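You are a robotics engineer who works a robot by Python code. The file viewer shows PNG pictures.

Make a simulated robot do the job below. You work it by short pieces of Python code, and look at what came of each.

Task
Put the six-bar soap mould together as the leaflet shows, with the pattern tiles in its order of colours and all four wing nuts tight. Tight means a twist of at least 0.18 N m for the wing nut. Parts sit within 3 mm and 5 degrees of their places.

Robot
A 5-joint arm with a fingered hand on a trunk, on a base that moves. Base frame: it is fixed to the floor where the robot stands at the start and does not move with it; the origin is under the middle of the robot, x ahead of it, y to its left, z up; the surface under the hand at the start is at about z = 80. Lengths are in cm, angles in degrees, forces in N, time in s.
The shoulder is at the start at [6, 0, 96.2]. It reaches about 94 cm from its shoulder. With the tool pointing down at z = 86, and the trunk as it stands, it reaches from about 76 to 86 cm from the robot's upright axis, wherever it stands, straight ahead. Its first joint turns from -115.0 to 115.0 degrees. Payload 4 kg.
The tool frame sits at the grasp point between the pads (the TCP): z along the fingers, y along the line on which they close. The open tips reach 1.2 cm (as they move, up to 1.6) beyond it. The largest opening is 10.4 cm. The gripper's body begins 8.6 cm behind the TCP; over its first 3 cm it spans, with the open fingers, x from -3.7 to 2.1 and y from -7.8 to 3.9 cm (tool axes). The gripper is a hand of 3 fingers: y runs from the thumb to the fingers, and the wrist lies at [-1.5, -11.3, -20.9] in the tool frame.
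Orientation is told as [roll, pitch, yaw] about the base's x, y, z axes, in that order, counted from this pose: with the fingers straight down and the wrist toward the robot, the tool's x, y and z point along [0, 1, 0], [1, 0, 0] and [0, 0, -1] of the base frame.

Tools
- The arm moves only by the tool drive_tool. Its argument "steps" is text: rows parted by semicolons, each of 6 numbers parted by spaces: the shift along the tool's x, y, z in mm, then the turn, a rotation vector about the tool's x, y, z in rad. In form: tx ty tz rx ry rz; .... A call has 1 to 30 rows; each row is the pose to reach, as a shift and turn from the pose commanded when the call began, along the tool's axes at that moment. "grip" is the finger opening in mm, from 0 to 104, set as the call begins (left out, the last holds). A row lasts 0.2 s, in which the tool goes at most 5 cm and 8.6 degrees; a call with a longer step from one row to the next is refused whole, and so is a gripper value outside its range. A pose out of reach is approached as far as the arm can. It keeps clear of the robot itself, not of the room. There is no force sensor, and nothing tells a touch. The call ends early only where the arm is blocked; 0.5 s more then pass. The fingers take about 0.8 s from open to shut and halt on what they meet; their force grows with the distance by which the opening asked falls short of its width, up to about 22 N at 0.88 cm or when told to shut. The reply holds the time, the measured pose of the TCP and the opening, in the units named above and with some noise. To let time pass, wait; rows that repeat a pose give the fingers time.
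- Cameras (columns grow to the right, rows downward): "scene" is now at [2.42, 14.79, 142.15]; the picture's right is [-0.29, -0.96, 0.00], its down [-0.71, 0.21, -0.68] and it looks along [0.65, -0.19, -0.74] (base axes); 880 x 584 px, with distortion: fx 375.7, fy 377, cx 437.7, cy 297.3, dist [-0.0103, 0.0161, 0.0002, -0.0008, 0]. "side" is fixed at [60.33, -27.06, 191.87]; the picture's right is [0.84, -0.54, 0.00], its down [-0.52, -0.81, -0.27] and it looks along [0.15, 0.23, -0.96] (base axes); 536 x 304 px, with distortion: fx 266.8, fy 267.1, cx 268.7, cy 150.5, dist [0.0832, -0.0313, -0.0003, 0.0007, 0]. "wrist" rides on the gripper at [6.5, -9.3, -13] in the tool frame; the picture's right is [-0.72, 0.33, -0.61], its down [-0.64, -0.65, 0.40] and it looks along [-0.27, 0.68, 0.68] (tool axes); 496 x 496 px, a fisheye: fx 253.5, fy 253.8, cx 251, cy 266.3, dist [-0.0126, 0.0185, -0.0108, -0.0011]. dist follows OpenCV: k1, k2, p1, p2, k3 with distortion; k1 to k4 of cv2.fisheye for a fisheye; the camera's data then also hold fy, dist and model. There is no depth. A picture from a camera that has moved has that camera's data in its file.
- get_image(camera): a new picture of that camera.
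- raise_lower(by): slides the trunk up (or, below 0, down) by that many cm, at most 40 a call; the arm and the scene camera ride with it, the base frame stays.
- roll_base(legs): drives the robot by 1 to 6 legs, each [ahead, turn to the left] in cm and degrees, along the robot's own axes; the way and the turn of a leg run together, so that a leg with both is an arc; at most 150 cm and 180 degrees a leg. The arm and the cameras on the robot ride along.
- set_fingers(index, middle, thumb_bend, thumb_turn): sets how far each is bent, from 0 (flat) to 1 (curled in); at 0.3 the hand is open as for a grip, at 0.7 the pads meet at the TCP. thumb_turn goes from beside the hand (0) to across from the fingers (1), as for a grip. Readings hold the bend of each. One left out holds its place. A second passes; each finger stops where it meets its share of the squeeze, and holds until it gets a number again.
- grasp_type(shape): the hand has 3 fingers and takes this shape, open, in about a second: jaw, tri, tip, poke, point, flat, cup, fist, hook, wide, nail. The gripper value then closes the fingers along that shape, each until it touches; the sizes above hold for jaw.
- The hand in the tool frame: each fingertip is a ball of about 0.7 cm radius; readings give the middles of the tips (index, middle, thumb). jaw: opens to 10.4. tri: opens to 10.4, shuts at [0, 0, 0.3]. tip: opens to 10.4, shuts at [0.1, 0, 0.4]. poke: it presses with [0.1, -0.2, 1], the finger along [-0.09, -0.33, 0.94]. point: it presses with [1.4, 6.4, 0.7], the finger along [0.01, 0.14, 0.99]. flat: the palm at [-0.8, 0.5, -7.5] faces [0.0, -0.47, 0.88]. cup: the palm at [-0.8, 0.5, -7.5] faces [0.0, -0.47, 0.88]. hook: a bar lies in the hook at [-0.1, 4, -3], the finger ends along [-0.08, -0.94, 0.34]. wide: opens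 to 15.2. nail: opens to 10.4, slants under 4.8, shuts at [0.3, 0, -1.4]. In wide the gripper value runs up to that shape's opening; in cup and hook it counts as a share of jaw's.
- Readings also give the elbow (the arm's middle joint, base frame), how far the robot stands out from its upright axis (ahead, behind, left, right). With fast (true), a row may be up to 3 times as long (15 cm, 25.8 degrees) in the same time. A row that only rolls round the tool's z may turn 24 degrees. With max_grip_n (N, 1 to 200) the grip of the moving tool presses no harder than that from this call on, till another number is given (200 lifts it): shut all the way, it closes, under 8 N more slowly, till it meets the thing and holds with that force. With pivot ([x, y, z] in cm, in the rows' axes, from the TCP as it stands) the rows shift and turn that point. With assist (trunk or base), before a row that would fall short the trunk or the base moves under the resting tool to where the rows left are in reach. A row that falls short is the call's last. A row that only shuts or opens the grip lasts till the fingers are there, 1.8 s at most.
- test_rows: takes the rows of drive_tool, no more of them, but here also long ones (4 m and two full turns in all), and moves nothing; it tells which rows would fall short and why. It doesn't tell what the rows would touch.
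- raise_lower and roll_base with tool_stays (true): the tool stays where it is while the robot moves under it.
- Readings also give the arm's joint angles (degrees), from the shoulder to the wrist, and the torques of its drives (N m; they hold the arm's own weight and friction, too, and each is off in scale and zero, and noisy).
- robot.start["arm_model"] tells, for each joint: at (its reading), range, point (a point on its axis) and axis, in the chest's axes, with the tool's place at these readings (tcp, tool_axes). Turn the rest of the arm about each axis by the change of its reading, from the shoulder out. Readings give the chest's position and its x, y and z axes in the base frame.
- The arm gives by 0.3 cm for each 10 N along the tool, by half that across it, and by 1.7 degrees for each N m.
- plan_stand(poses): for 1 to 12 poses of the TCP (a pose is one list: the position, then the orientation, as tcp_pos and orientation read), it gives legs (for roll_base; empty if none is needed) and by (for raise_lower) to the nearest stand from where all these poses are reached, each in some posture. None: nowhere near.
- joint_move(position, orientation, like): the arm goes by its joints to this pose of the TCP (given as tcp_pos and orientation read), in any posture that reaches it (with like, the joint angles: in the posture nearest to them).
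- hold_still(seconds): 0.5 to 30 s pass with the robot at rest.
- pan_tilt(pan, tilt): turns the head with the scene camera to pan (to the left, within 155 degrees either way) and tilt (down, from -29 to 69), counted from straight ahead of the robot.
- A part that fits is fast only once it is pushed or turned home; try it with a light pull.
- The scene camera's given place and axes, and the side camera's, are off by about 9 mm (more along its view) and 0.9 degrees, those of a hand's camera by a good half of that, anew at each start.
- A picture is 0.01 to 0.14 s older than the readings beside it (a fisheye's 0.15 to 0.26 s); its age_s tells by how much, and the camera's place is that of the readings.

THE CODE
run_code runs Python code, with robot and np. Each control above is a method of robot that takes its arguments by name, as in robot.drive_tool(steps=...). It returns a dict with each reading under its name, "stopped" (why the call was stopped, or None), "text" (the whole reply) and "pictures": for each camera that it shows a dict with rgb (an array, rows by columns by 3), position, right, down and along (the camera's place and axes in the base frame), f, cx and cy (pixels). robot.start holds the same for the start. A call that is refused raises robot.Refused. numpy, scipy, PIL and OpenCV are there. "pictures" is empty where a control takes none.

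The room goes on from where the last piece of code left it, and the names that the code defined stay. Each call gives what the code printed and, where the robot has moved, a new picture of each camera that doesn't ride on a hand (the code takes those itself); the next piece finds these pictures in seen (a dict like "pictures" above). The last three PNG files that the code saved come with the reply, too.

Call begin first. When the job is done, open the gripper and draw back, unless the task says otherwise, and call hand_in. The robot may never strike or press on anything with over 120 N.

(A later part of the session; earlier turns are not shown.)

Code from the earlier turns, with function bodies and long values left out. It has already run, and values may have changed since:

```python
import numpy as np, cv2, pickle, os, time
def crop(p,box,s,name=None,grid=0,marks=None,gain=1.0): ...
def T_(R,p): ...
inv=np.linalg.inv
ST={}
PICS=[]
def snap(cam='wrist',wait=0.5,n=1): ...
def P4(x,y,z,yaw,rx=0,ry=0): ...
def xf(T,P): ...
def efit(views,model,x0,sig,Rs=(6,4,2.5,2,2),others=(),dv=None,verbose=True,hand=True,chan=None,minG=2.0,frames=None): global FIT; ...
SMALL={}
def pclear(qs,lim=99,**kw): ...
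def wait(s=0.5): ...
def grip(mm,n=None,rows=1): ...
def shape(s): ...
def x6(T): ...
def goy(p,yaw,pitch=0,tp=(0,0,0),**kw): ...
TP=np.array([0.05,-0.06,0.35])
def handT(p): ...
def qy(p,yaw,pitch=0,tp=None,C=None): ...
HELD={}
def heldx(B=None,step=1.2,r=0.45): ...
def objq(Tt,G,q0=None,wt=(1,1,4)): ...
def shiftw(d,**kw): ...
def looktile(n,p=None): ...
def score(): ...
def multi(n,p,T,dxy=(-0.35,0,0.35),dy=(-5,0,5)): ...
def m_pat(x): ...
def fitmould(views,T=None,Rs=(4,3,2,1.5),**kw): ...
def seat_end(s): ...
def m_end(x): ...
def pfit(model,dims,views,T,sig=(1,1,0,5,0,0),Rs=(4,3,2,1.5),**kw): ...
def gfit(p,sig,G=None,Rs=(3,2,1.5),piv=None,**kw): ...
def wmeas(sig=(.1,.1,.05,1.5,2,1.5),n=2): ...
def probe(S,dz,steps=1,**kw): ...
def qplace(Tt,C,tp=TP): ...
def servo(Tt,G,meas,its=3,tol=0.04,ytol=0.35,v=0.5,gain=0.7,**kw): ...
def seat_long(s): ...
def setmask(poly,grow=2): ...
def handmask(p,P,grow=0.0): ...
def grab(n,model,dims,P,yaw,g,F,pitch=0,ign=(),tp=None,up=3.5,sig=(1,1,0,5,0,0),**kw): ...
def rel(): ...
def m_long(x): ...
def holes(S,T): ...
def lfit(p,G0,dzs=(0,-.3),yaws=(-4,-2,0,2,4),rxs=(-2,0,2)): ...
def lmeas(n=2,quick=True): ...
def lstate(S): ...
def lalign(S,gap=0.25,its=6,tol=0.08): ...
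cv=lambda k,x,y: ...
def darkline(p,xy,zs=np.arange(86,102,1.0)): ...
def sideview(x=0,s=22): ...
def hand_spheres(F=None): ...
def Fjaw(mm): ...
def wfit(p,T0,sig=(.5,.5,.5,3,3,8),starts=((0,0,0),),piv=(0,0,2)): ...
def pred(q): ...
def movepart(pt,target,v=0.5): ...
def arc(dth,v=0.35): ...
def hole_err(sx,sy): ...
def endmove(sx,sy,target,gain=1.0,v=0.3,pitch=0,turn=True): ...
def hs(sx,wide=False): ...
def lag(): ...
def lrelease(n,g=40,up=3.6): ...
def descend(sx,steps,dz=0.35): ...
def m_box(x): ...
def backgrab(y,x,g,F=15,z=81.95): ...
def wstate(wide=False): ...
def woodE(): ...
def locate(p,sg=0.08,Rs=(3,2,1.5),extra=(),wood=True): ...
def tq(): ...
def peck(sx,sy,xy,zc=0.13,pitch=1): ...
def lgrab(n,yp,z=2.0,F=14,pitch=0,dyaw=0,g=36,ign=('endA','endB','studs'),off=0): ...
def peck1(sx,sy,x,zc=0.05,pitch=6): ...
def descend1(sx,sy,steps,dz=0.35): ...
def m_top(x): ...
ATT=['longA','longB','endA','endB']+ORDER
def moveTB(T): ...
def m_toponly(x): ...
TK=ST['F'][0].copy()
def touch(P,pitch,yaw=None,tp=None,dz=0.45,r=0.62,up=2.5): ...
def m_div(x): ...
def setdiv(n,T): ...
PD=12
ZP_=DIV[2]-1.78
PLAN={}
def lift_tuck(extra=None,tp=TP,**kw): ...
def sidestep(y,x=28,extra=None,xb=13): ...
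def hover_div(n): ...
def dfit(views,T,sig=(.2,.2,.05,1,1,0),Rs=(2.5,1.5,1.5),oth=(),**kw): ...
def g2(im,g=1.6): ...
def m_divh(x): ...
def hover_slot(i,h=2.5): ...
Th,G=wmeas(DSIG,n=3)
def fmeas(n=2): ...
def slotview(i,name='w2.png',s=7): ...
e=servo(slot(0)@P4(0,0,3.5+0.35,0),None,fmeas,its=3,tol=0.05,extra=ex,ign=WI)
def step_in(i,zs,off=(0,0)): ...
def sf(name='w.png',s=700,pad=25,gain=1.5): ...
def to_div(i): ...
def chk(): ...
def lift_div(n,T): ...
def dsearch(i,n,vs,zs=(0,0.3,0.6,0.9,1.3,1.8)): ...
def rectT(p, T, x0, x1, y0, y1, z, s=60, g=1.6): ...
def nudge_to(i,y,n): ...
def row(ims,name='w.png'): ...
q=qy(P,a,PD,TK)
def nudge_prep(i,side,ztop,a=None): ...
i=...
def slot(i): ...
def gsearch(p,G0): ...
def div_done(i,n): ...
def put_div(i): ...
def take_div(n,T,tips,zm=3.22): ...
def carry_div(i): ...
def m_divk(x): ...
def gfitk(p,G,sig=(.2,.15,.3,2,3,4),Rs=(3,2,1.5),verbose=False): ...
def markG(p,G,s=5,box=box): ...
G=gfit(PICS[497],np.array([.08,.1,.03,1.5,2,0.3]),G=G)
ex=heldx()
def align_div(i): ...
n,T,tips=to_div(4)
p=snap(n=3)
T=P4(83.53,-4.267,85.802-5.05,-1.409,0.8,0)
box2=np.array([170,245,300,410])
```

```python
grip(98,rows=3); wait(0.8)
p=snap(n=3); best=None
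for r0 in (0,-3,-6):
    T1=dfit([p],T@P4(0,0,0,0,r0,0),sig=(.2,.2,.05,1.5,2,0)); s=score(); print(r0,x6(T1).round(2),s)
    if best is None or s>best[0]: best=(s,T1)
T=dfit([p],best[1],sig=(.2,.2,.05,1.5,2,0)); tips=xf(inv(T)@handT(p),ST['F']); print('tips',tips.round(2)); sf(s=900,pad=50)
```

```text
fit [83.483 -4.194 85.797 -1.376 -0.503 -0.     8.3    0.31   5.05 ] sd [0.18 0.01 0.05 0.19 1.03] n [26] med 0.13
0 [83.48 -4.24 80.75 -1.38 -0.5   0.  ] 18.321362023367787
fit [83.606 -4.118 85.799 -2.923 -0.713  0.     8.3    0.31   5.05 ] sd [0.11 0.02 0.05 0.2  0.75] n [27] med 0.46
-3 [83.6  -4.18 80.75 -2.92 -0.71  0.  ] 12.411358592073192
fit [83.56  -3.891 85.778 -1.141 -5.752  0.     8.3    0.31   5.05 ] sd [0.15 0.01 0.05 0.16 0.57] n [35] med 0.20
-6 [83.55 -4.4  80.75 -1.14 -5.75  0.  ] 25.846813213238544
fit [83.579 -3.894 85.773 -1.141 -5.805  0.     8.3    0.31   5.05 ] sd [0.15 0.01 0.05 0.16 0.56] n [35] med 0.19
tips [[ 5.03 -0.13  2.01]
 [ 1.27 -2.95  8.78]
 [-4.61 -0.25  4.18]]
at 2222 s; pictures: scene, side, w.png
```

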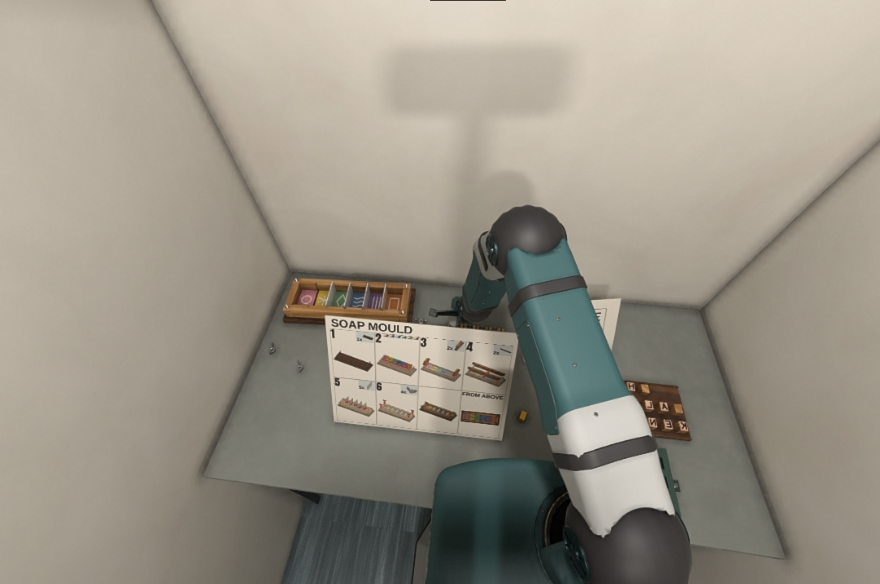

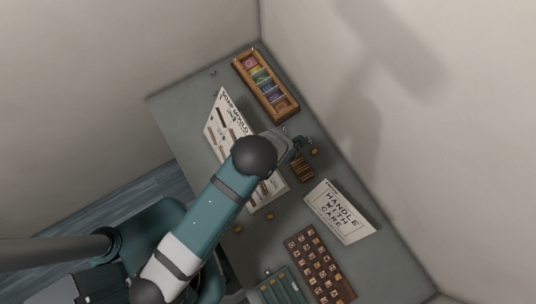

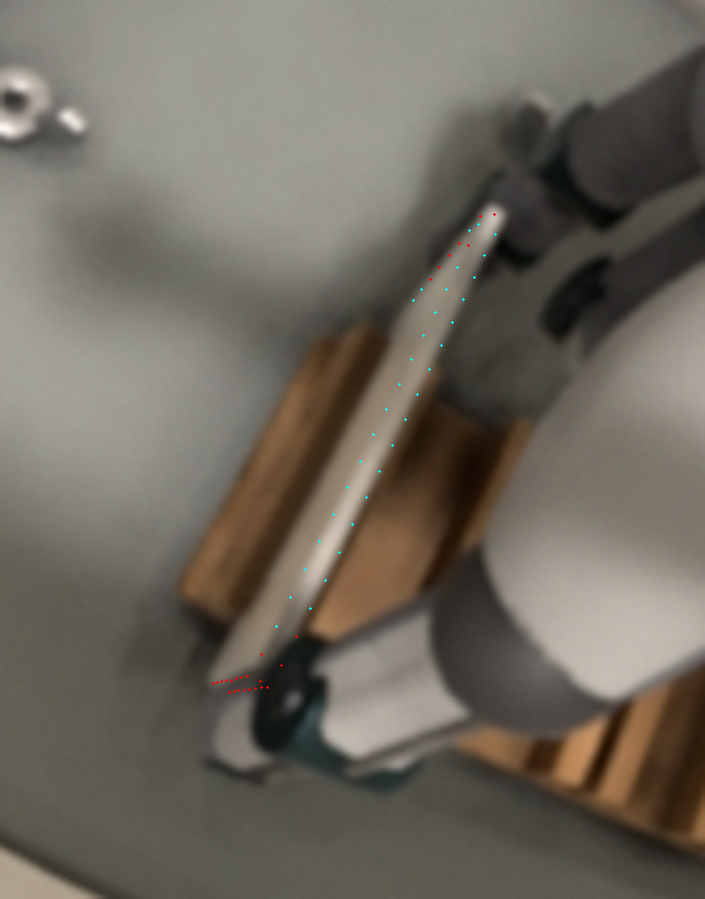

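```python
print(ST['F'].ravel(),ST['r']['finger_gap'],ST['r']['bend'])
q=ST['qc']; F=ST['F'].copy(); F[0,1]=5.9; F[2,1]=-6; print(pclear([q],3,F=F))
grip(104,rows=3); wait(0.8); print(ST['F'].ravel(),ST['r']['finger_gap'],ST['r']['bend'])
p=snap(n=3); best=None
for r0 in (0,3,6):
    T1=dfit([p],T@P4(0,0,0,0,r0,0),sig=(.2,.2,.05,1.5,2,0)); s=score(); print(r0,x6(T1).round(2),s)
    if best is None or s>best[0]: best=(s,T1)
T=dfit([p],best[1],sig=(.2,.2,.05,1.5,2,0)); tips=xf(inv(T)@handT(p),ST['F']); print('tips',tips.round(2)); sf(s=900,pad=50)
```

```text
[ 0.03  4.97  0.49 -0.85 -0.16 -5.9   0.03 -4.91  0.4 ] 8.88 [0.36, 1.0, 0.37, 0.99]
{'table': 1.89, 'leaf': 0.99, 'rack': 2.03, 'div0': 0.51}
[-0.03  5.73  0.29 -0.74 -0.31 -4.63 -0.03 -5.89  0.17] 9.77 [0.31, 0.93, 0.33, 0.99]
fit [83.459 -3.882 85.779 -1.241 -4.81   0.     8.3    0.31   5.05 ] sd [0.02 0.01 0.05 0.13 0.39] n [56] med 0.18
0 [83.45 -4.3  80.75 -1.24 -4.81  0.  ] 37.186170980239154
fit [83.559 -4.184 85.797 -1.541 -0.73   0.     8.3    0.31   5.05 ] sd [0.02 0.01 0.05 0.16 0.51] n [44] med 0.27
3 [83.56 -4.25 80.75 -1.54 -0.73  0.  ] 25.007858835371444
fit [83.567 -4.347 85.792 -1.703  1.62   0.     8.3    0.31   5.05 ] sd [0.03 0.02 0.05 0.32 0.73] n [31] med 0.64
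6 [83.57 -4.2  80.74 -1.7   1.62  0.  ] 12.213059188689526
fit [83.457 -3.881 85.783 -1.259 -4.776  0.     8.3    0.31   5.05 ] sd [0.02 0.01 0.05 0.13 0.39] n [56] med 0.18
tips [[ 6.   -0.29  1.95]
 [ 1.06 -2.42  7.63]
 [-5.34 -0.41  4.52]]
at 2229 s; pictures: scene, side, w.png
```

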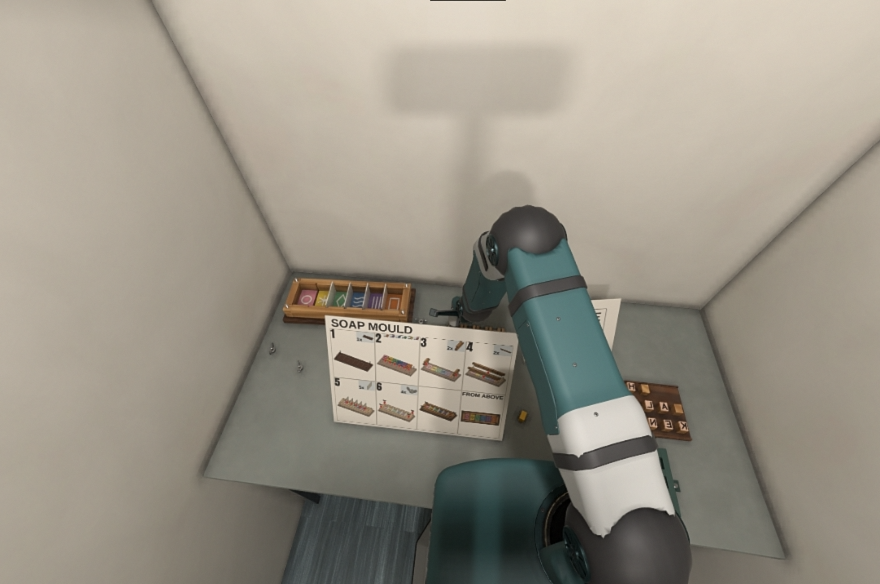

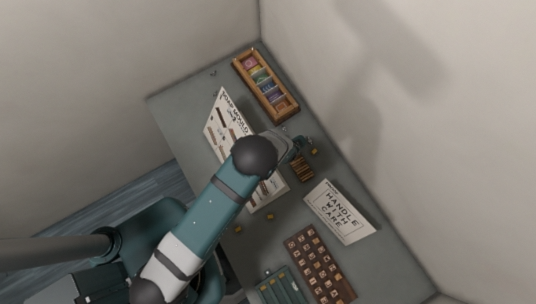

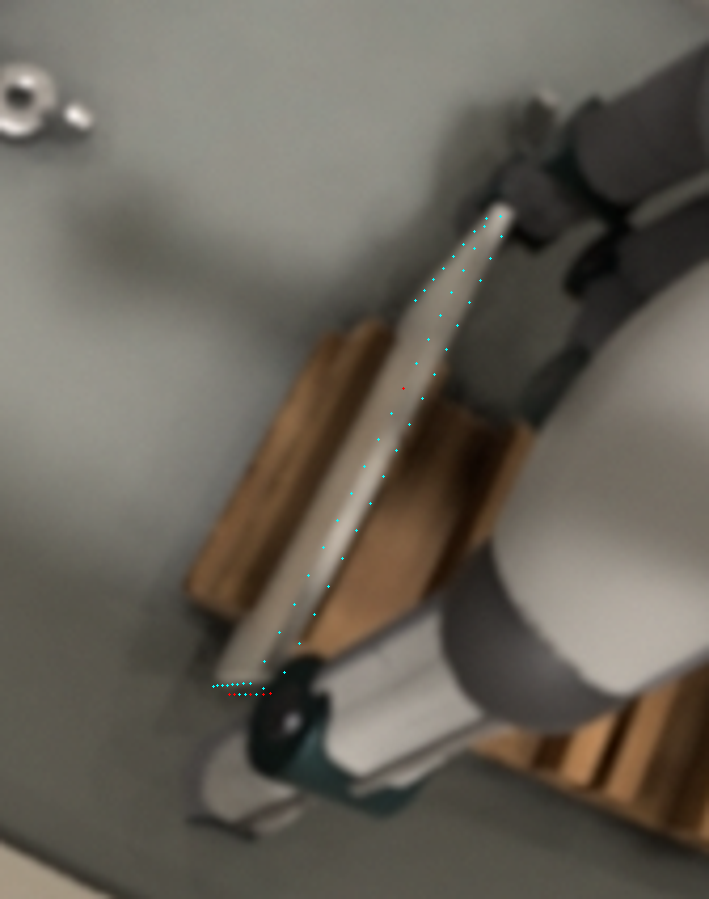

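```python
SMALL['div0']=(T,SMALL['div0'][1]); n='div0'; a=-1.3
top_=xf(T,[0,0,5.05])[0]; print(top_)
goy(xf(T,[0.25,0,ZP_])[0]+[0,0,4.5],a,PD,TP,v=1,ign=(n,)); goy(top_+[1,1.7,5],a,PD,TP,v=1.5)
shape('poke')
P=top_+[0.5,1.7,-0.35]
print(pclear([qy(P,a,PD,TK),qy(P+[0,-1.3,0],a,PD,TK)],2))
goy(P+[0,0,3],a,PD,TK,v=1.5); goy(P,a,PD,TK,v=1,ign=(n,))
ims=[]
for y in (1.0,0.7,0.5):
    p=snap(); t=xf(handT(p),ST['F'][0])[0]; shiftw([0,top_[1]+y-t[1],0],v=0.3,ign=(n,)); p=snap(n=2); print(xf(handT(p),ST['F'][0])[0]-top_); ims.append(g2(crop(p,box2,4),1.6))
shiftw([0,1.0,0],v=0.5,ign=(n,)); goy(top_+[1,1,4],a,PD,TK,v=1,ign=(n,)); grip(104); shape('tip'); grip(98,rows=2)
goy(xf(T,[0.25,0,ZP_])[0]+[0,-0.2,4.3],a,PD,TP,v=1)
p=snap(n=3); best=None
for r0 in (0,2.5,5):
    T1=dfit([p],T@P4(0,0,0,0,r0,0),sig=(.2,.2,.05,1.5,2,0)); s=score(); print(r0,x6(T1).round(2),s)
    if best is None or s>best[0]: best=(s,T1)
T=dfit([p],best[1],sig=(.2,.2,.05,1.5,2,0)); sf('w2.png',pad=50); row(ims)
```

```text
[83.457 -3.881 85.783]
{'leaf': 1.61, 'div0': -0.61}
[ 0.533  0.956 -0.433]
[ 0.44   0.621 -0.405]
[ 0.45   0.571 -0.417]
fit [83.404 -3.875 85.779 -1.826 -5.854  0.     8.3    0.31   5.05 ] sd [0.04 0.01 0.05 0.26 0.58] n [35] med 0.36
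0 [83.39 -4.39 80.76 -1.83 -5.85  0.  ] 18.435011924983172
fit [83.428 -4.129 85.79  -2.936 -1.651  0.     8.3    0.31   5.05 ] sd [0.02 0.02 0.05 0.29 0.56] n [41] med 0.47
2.5 [83.42 -4.27 80.74 -2.94 -1.65  0.  ] 20.41389658691694
fit [83.547 -4.392 85.826 -1.571  0.38   0.     8.3    0.31   5.05 ] sd [0.02 0.01 0.05 0.16 0.47] n [60] med 0.17
5 [83.55 -4.36 80.78 -1.57  0.38  0.  ] 42.11279332435023
fit [83.551 -4.388 85.849 -1.553  0.123  0.     8.3    0.31   5.05 ] sd [0.02 0.01 0.05 0.16 0.46] n [60] med 0.16
at 2252 s; pictures: scene, side, w2.png, w.png
```

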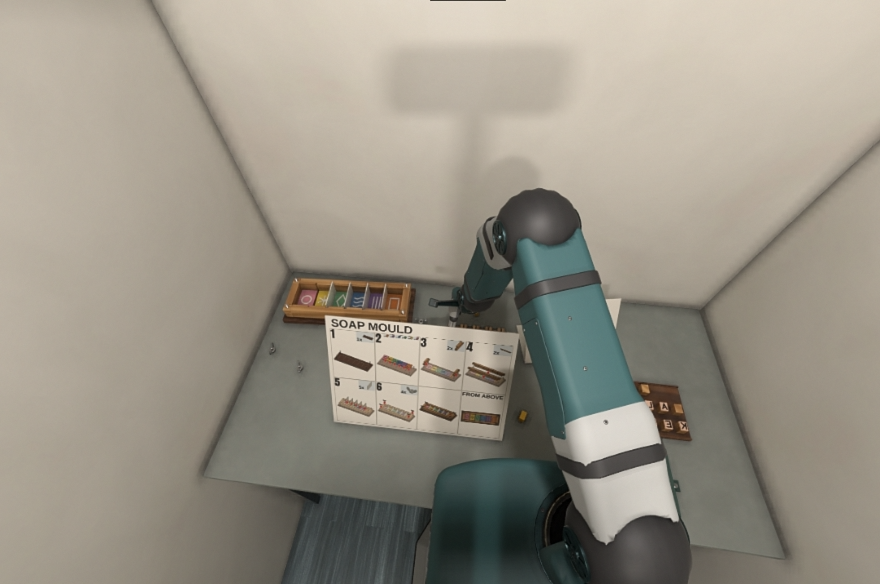

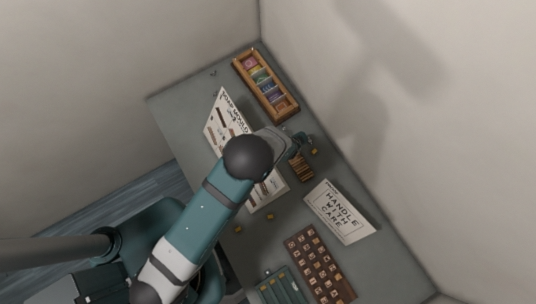

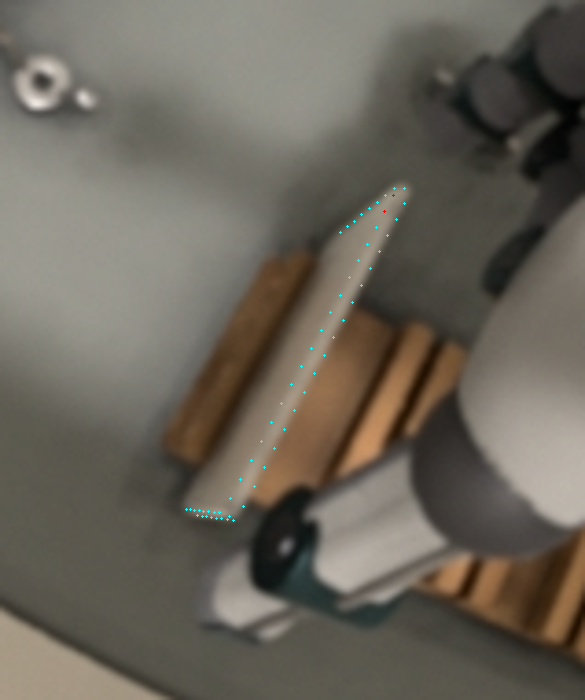

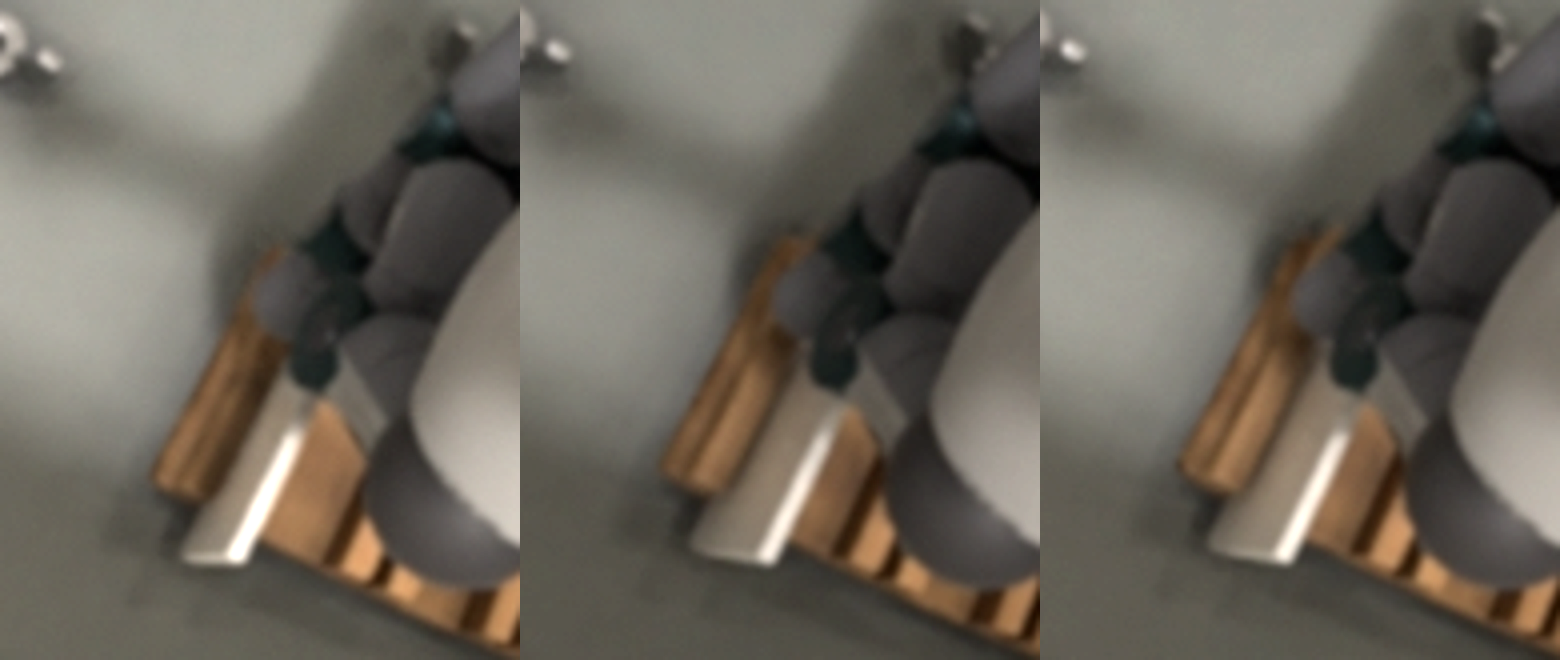

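```python
SMALL[n]=(T,SMALL[n][1]); Tn=P4(*x6(T)[:4],0,0); Pp=xf(Tn,[0.2,0.13,ZP_])[0]; a=x6(Tn)[3]
goy(Pp+[0,0,1.2],a,PD,TP,v=0.8,ign=(n,))
for k,(dz) in enumerate((3.28,3.28,3.28)):
    p=snap(n=2); T=dfit([p],T,sig=(.2,.2,.05,1,1,0)); tips=xf(inv(T)@handT(p),ST['F']); m=(tips[0]+tips[2])/2; print('tips',tips[[0,2]].round(2).ravel())
    if abs(m[1]-0.14)<0.05 and abs(m[2]-dz)<0.12: break
    if k==2: break
    shiftw([(0.15-m[0])*0.6,(0.14-m[1])*0.7,dz-m[2]],ign=(n,),v=0.4)
assert 0.05<m[1]<0.25
grip(0,3); wait(0.8); print(ST['F'].ravel(),ST['r']['finger_gap']); pa=snap(n=2)
grip(0,6); wait(0.8); print(ST['F'].ravel(),ST['r']['finger_gap']); pb=snap(n=2)
row([markG(x,inv(handT(x))@T,box=box2) for x in (p,pa,pb)])
```

```text
fit [83.531 -4.401 85.874 -1.302  0.142  0.     8.3    0.31   5.05 ] sd [0.02 0.02 0.04 0.21 0.44] n [49] med 0.18
tips [ 6.01 -0.01  3.37 -5.06  0.04  5.7 ]
fit [83.485 -4.347 85.889 -1.191 -0.01   0.     8.3    0.31   5.05 ] sd [0.02 0.01 0.04 0.17 0.43] n [44] med 0.25
tips [ 5.69  0.09  2.2  -5.37  0.15  4.54]
[-0.01  4.84  0.38 -0.9  -0.41 -5.3  -0.05 -5.01  0.25] 8.62
[-0.01  4.84  0.38 -0.93 -0.23 -5.92 -0.03 -4.92  0.32] 8.28
at 2261 s; pictures: scene, side, w.png
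```

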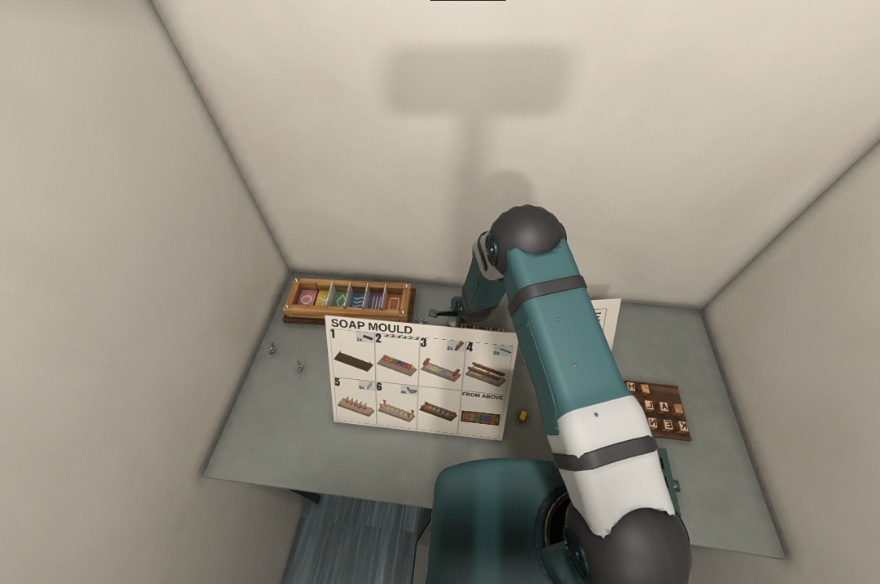

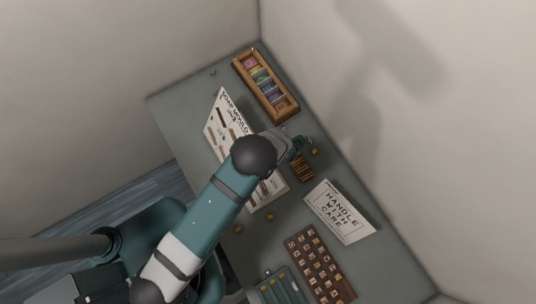

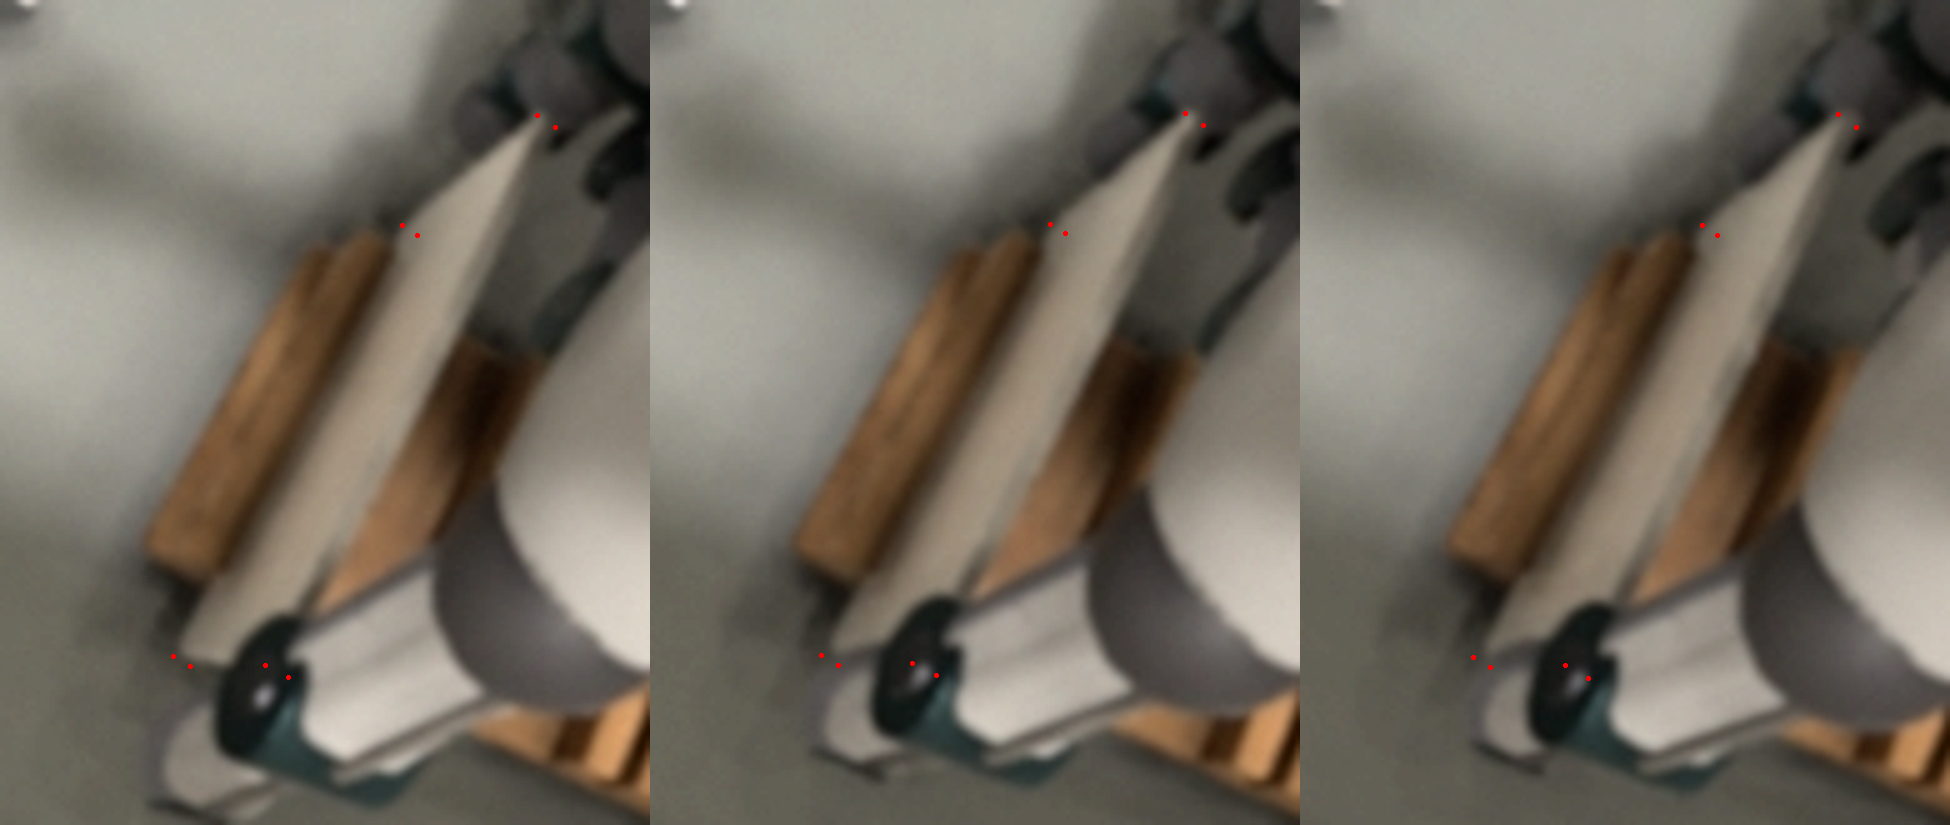

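```python
lift_div(n,T)
pl=PICS[-1]
i=4
ex=heldx(); lift_tuck(ex); chk(); sidestep(PLAN[i][2],extra=ex); chk(); print(ST['F'].ravel())
q,e=objq(slot(i)@P4(0,0,2.0,0),HELD['G']); print('resid',e,pclear([q],3.5))
hover_slot(i); Th,G=fmeas(3); print('rel',x6(inv(slot(i))@Th@G).round(2),'cam corr',FIT['dz'],'score %.0f'%score()); sf('w2.png',s=900)
row([markG(pl,G),markG(HELD['raw'],G)])
```

```text
centre [0.18 0.08 3.2 ]
fit [-0.002 -0.033 -0.013 -0.208  0.933  0.238] sd [0.12 0.02 0.1  0.3  0.15 1.21] n [50] med 0.16
base [  3.3  10.5 -55.5]
base [27.7 10.5  0.4]
[-0.03  4.6   0.28 -0.93 -0.23 -5.92  0.11 -4.93  0.31]
resid [0.835 0.319 0.027] {'yellow': 3.18, 'pink': 3.17, 'longA': 0.12, 'longB': 2.08, 'div1': 2.96}
rel [-0.04  0.18  5.93  0.04  0.9   0.46] cam corr [[-0.014 -0.125 -0.054  0.076 -0.058 -0.043]] score 101
at 2290 s; pictures: scene, side, w2.png, w.png
```

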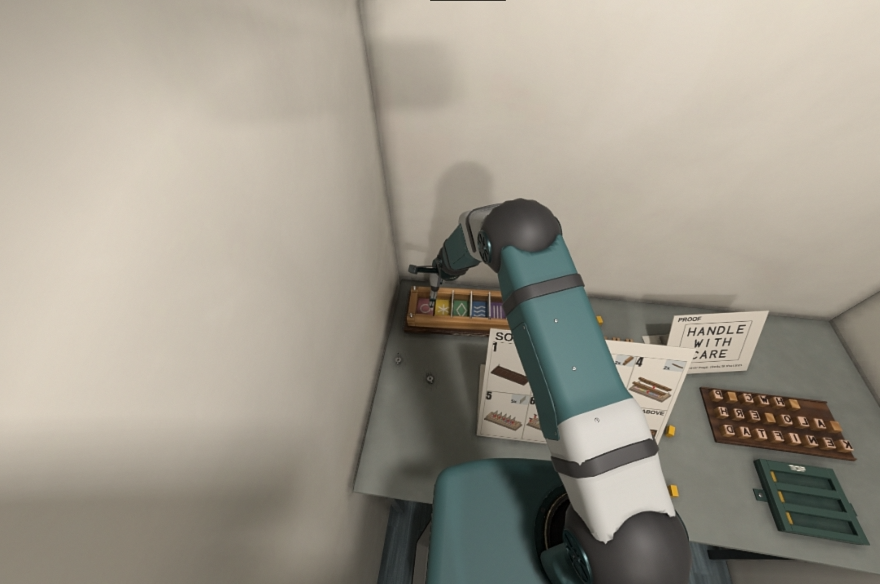

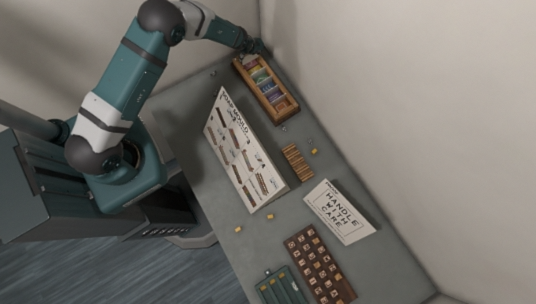

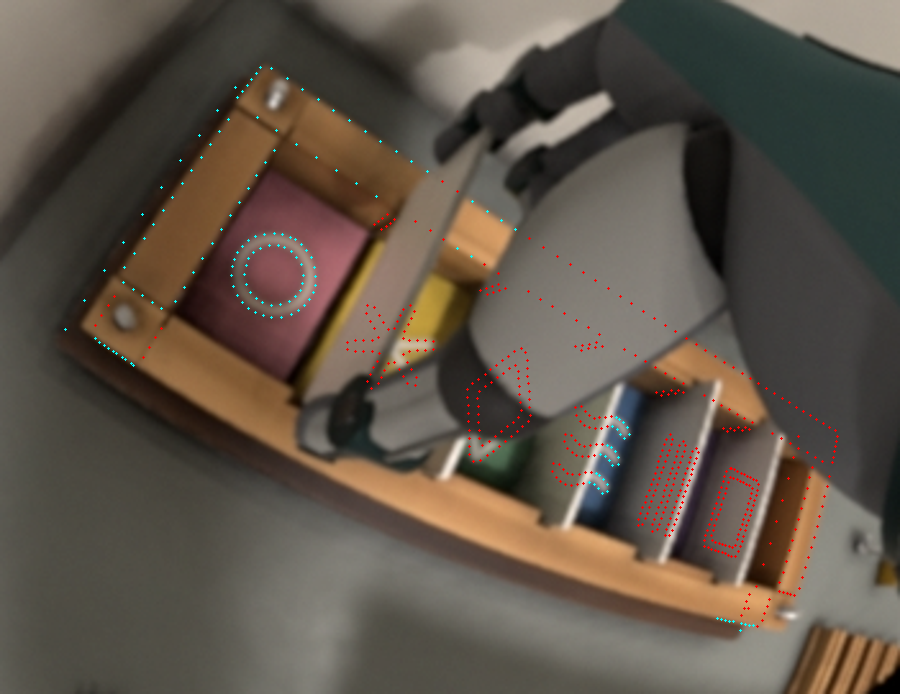

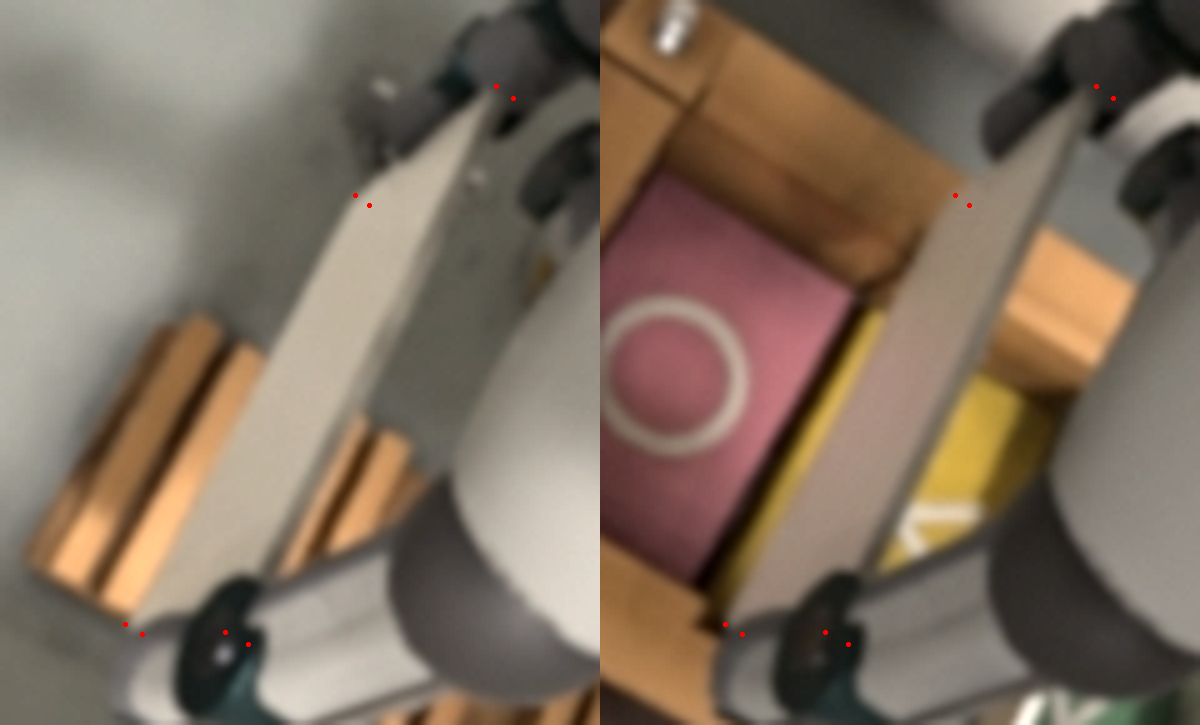

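```python
G0=HELD['G']; Pv=T_(np.eye(3),HELD['piv'])
G=gfit(HELD['raw'],np.array([.06,.1,.08,1.5,2,0.7]),G=G0@Pv@P4(-0.1,0,-0.12,0,0,1.7)@inv(Pv)); print(x6(inv(G0)@G).round(2),xf(inv(G),ST['F'][[0,2]]).round(2).ravel())
HELD['G']=HELD['G0']=G
markG(HELD['raw'],G).save('w.png')
align_div(4)
```

```text
fit [ 0.01   0.031 -0.011  0.239  0.208 -0.112] sd [0.06 0.02 0.08 0.22 0.17 0.64] n [50] med 0.28
[-0.18  0.04 -0.13  0.24  0.21  1.59] [ 4.72  0.03  2.61 -4.61  0.18  4.26]
[1.608 0.619 0.054] {'longA': 2.85}
in hand [-0.04  0.09 -0.01 -0.07  1.03  0.1 ]
  err [-0.17  0.04  0.45 -0.13  1.8   0.59]
  err [ 0.14 -0.08  0.11  0.41  1.41  0.62]
  err [0.02 0.1  0.1  0.12 1.65 0.63]
[-0.03  4.6   0.28 -0.93 -0.23 -5.92  0.05 -4.88  0.29]
at 2294 s; pictures: scene, side, w.png, w2.png
```

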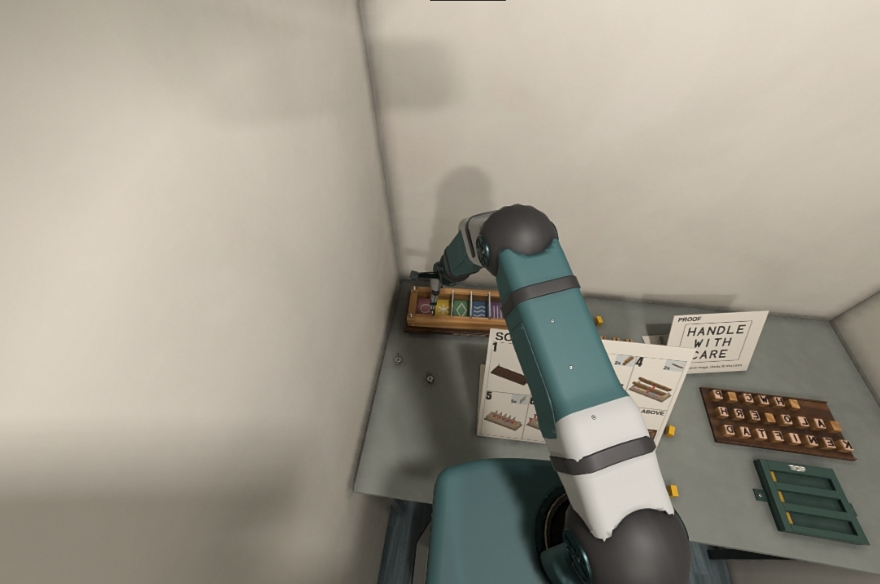

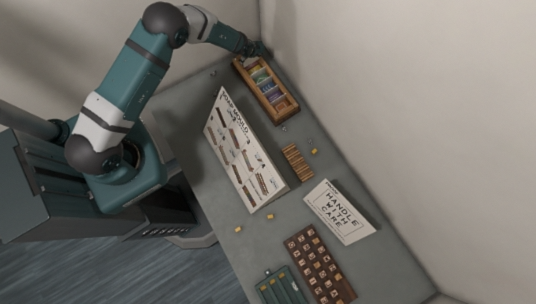

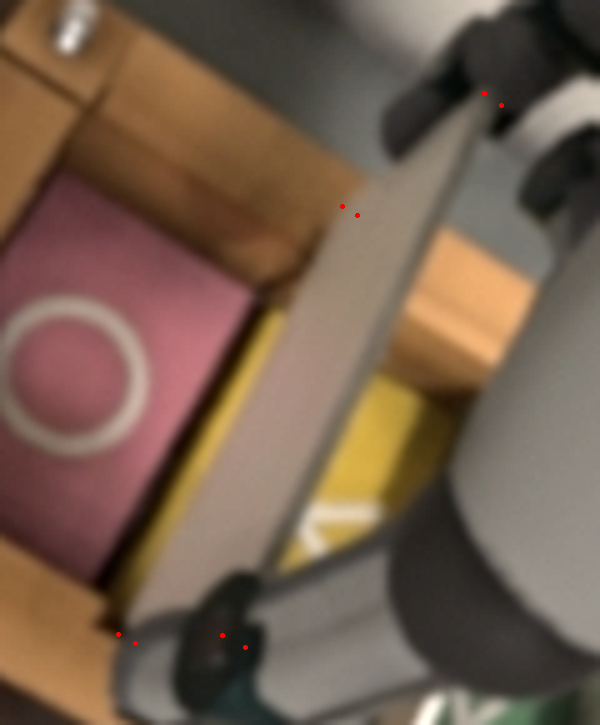

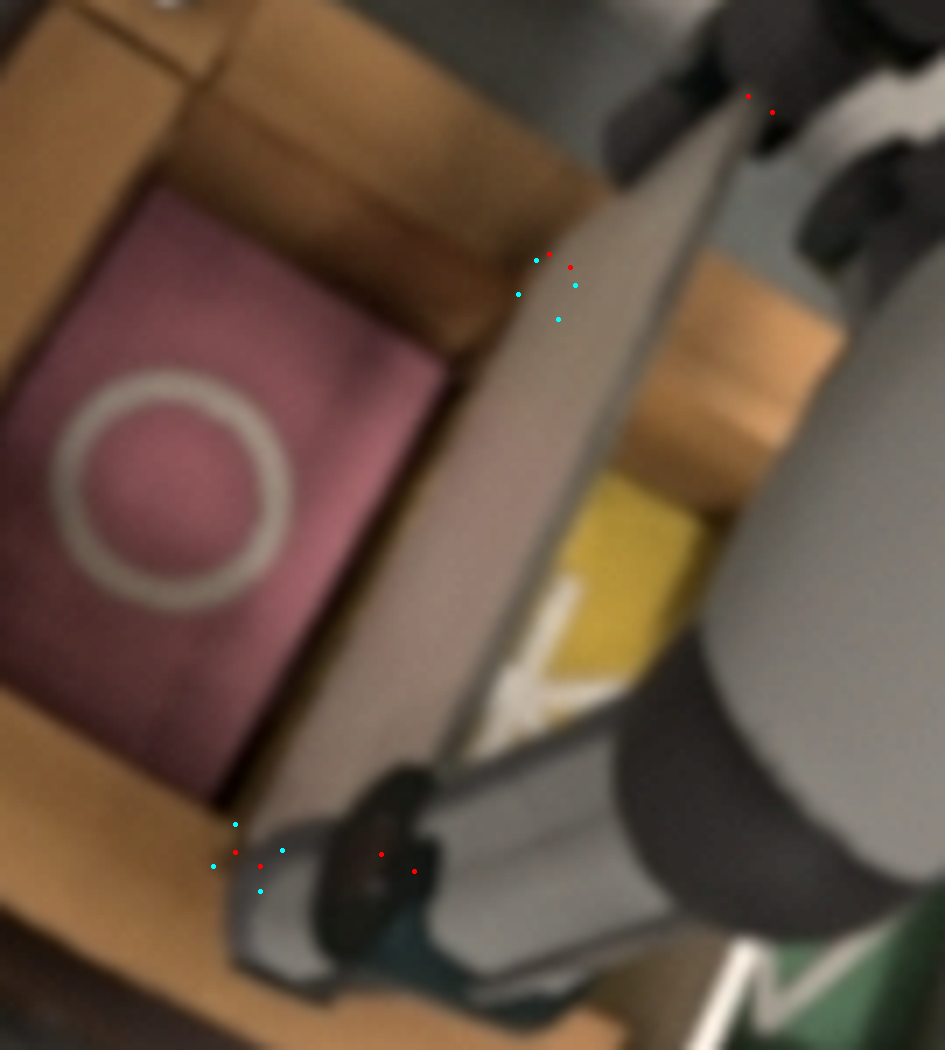

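```python
step_in(4,[3.45,3.1,2.7,None],off=(0.03,0.0)); slotview(4)
```

```text
pos [0.06 0.1  4.05 0.11 1.66 0.62] in-hand [-0.02  0.03 -0.04  0.4   0.43  0.1 ] lag [-0.09  0.01  0.11] tq -24.1 gap 8.32
pos [ 0.09 -0.01  3.5   0.08  1.59  0.56] in-hand [ 0.    0.05 -0.02  0.16  0.63 -0.01] lag [-0.06  0.1   0.04] tq -23.8 gap 8.32
pos [-0.02  0.01  3.05  0.07  1.63  0.57] in-hand [-0.    0.03 -0.02  0.07  0.35  0.13] lag [-0.14  0.    0.  ] tq -24.1 gap 8.32
pos [0.07 0.05 2.71 0.08 1.61 0.63] in-hand [ 0.03  0.03 -0.01 -0.02  0.23  0.05] lag [-0.03  0.11 -0.05] tq -24.0 gap 8.32
at 2299 s; pictures: scene, side, w2.png
```

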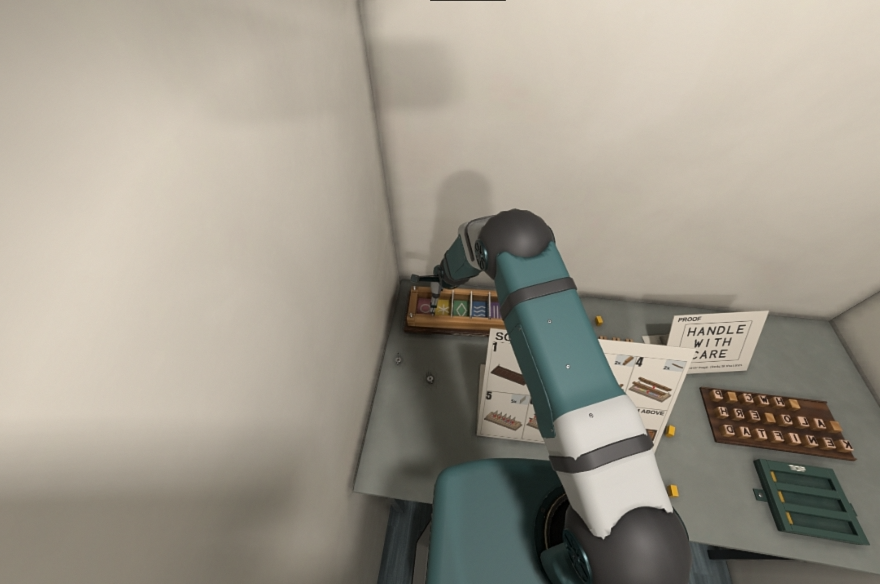

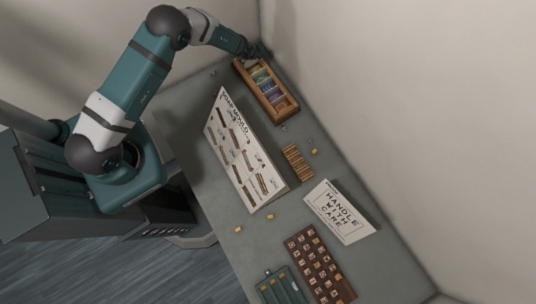

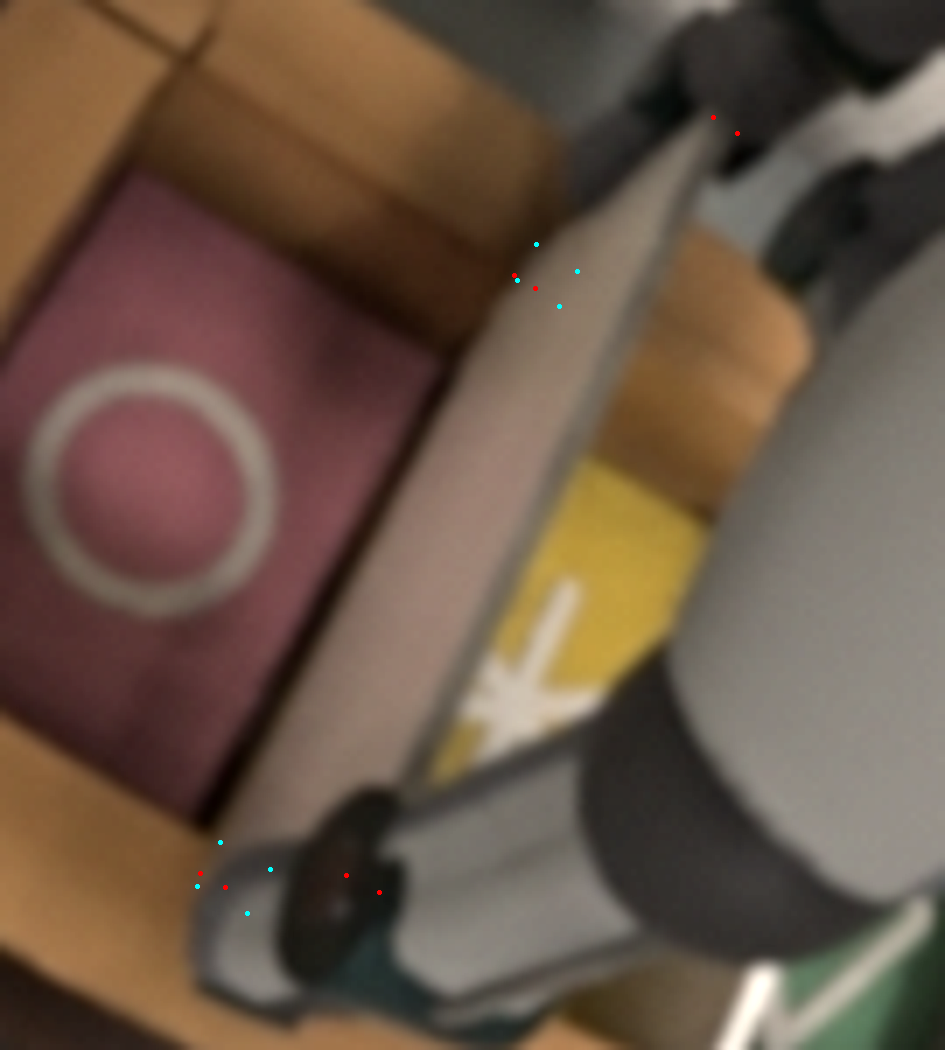

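```python
i=4;n='div0'
step_in(i,[2.3,1.95,None],off=(0.03,0.0))
grip(104,rows=3); wait(0.8)
p=snap(n=2); HELD['last']=locate(p)
T,vs=div_done(i,n); sf(); SMALL[n]=(T,SMALL[n][1]); ATT.append(n)
```

```text
pos [0.07 0.06 2.71 0.07 1.61 0.63] in-hand [ 0.01  0.03 -0.02 -0.27  0.18  0.07] lag [-0.03  0.11 -0.05] tq -24.1 gap 8.32
pos [0.09 0.03 2.34 0.07 1.61 0.61] in-hand [-0.02  0.02 -0.03 -0.12  0.22  0.17] lag [0.02 0.05 0.1 ] tq -23.7 gap 8.35
pos [ 0.06 -0.04  1.92  0.01  1.61  0.58] in-hand [ 0.01  0.06 -0.02 -0.07  0.76  0.06] lag [-0.11 -0.04  0.04] tq -23.2 gap 8.35
0 [-0.08 -0.05 -0.1  -0.06 -0.85 -0.03] 111
0.4 [-0.09 -0.07 -0.08 -0.07 -1.01  0.1 ] 111
0.8 [-0.15 -0.01  1.34 -0.17 -0.23  2.01] 89
1.3 [-0.16 -0.01  1.35 -0.14 -0.24  2.05] 89
1.8 [-0.16 -0.01  1.35 -0.14 -0.27  2.1 ] 88
fit [90.423 37.046 87.154  1.567 -1.12   0.021  8.3    0.31   5.05 ] sd [0.02 0.01 0.03 0.1  0.65 0.62] n [45, 46, 48] med 0.16
divider in slot [-0.09 -0.08 -0.09 -0.06 -1.12  0.02]
at 2317 s; pictures: scene, side, w.png
```

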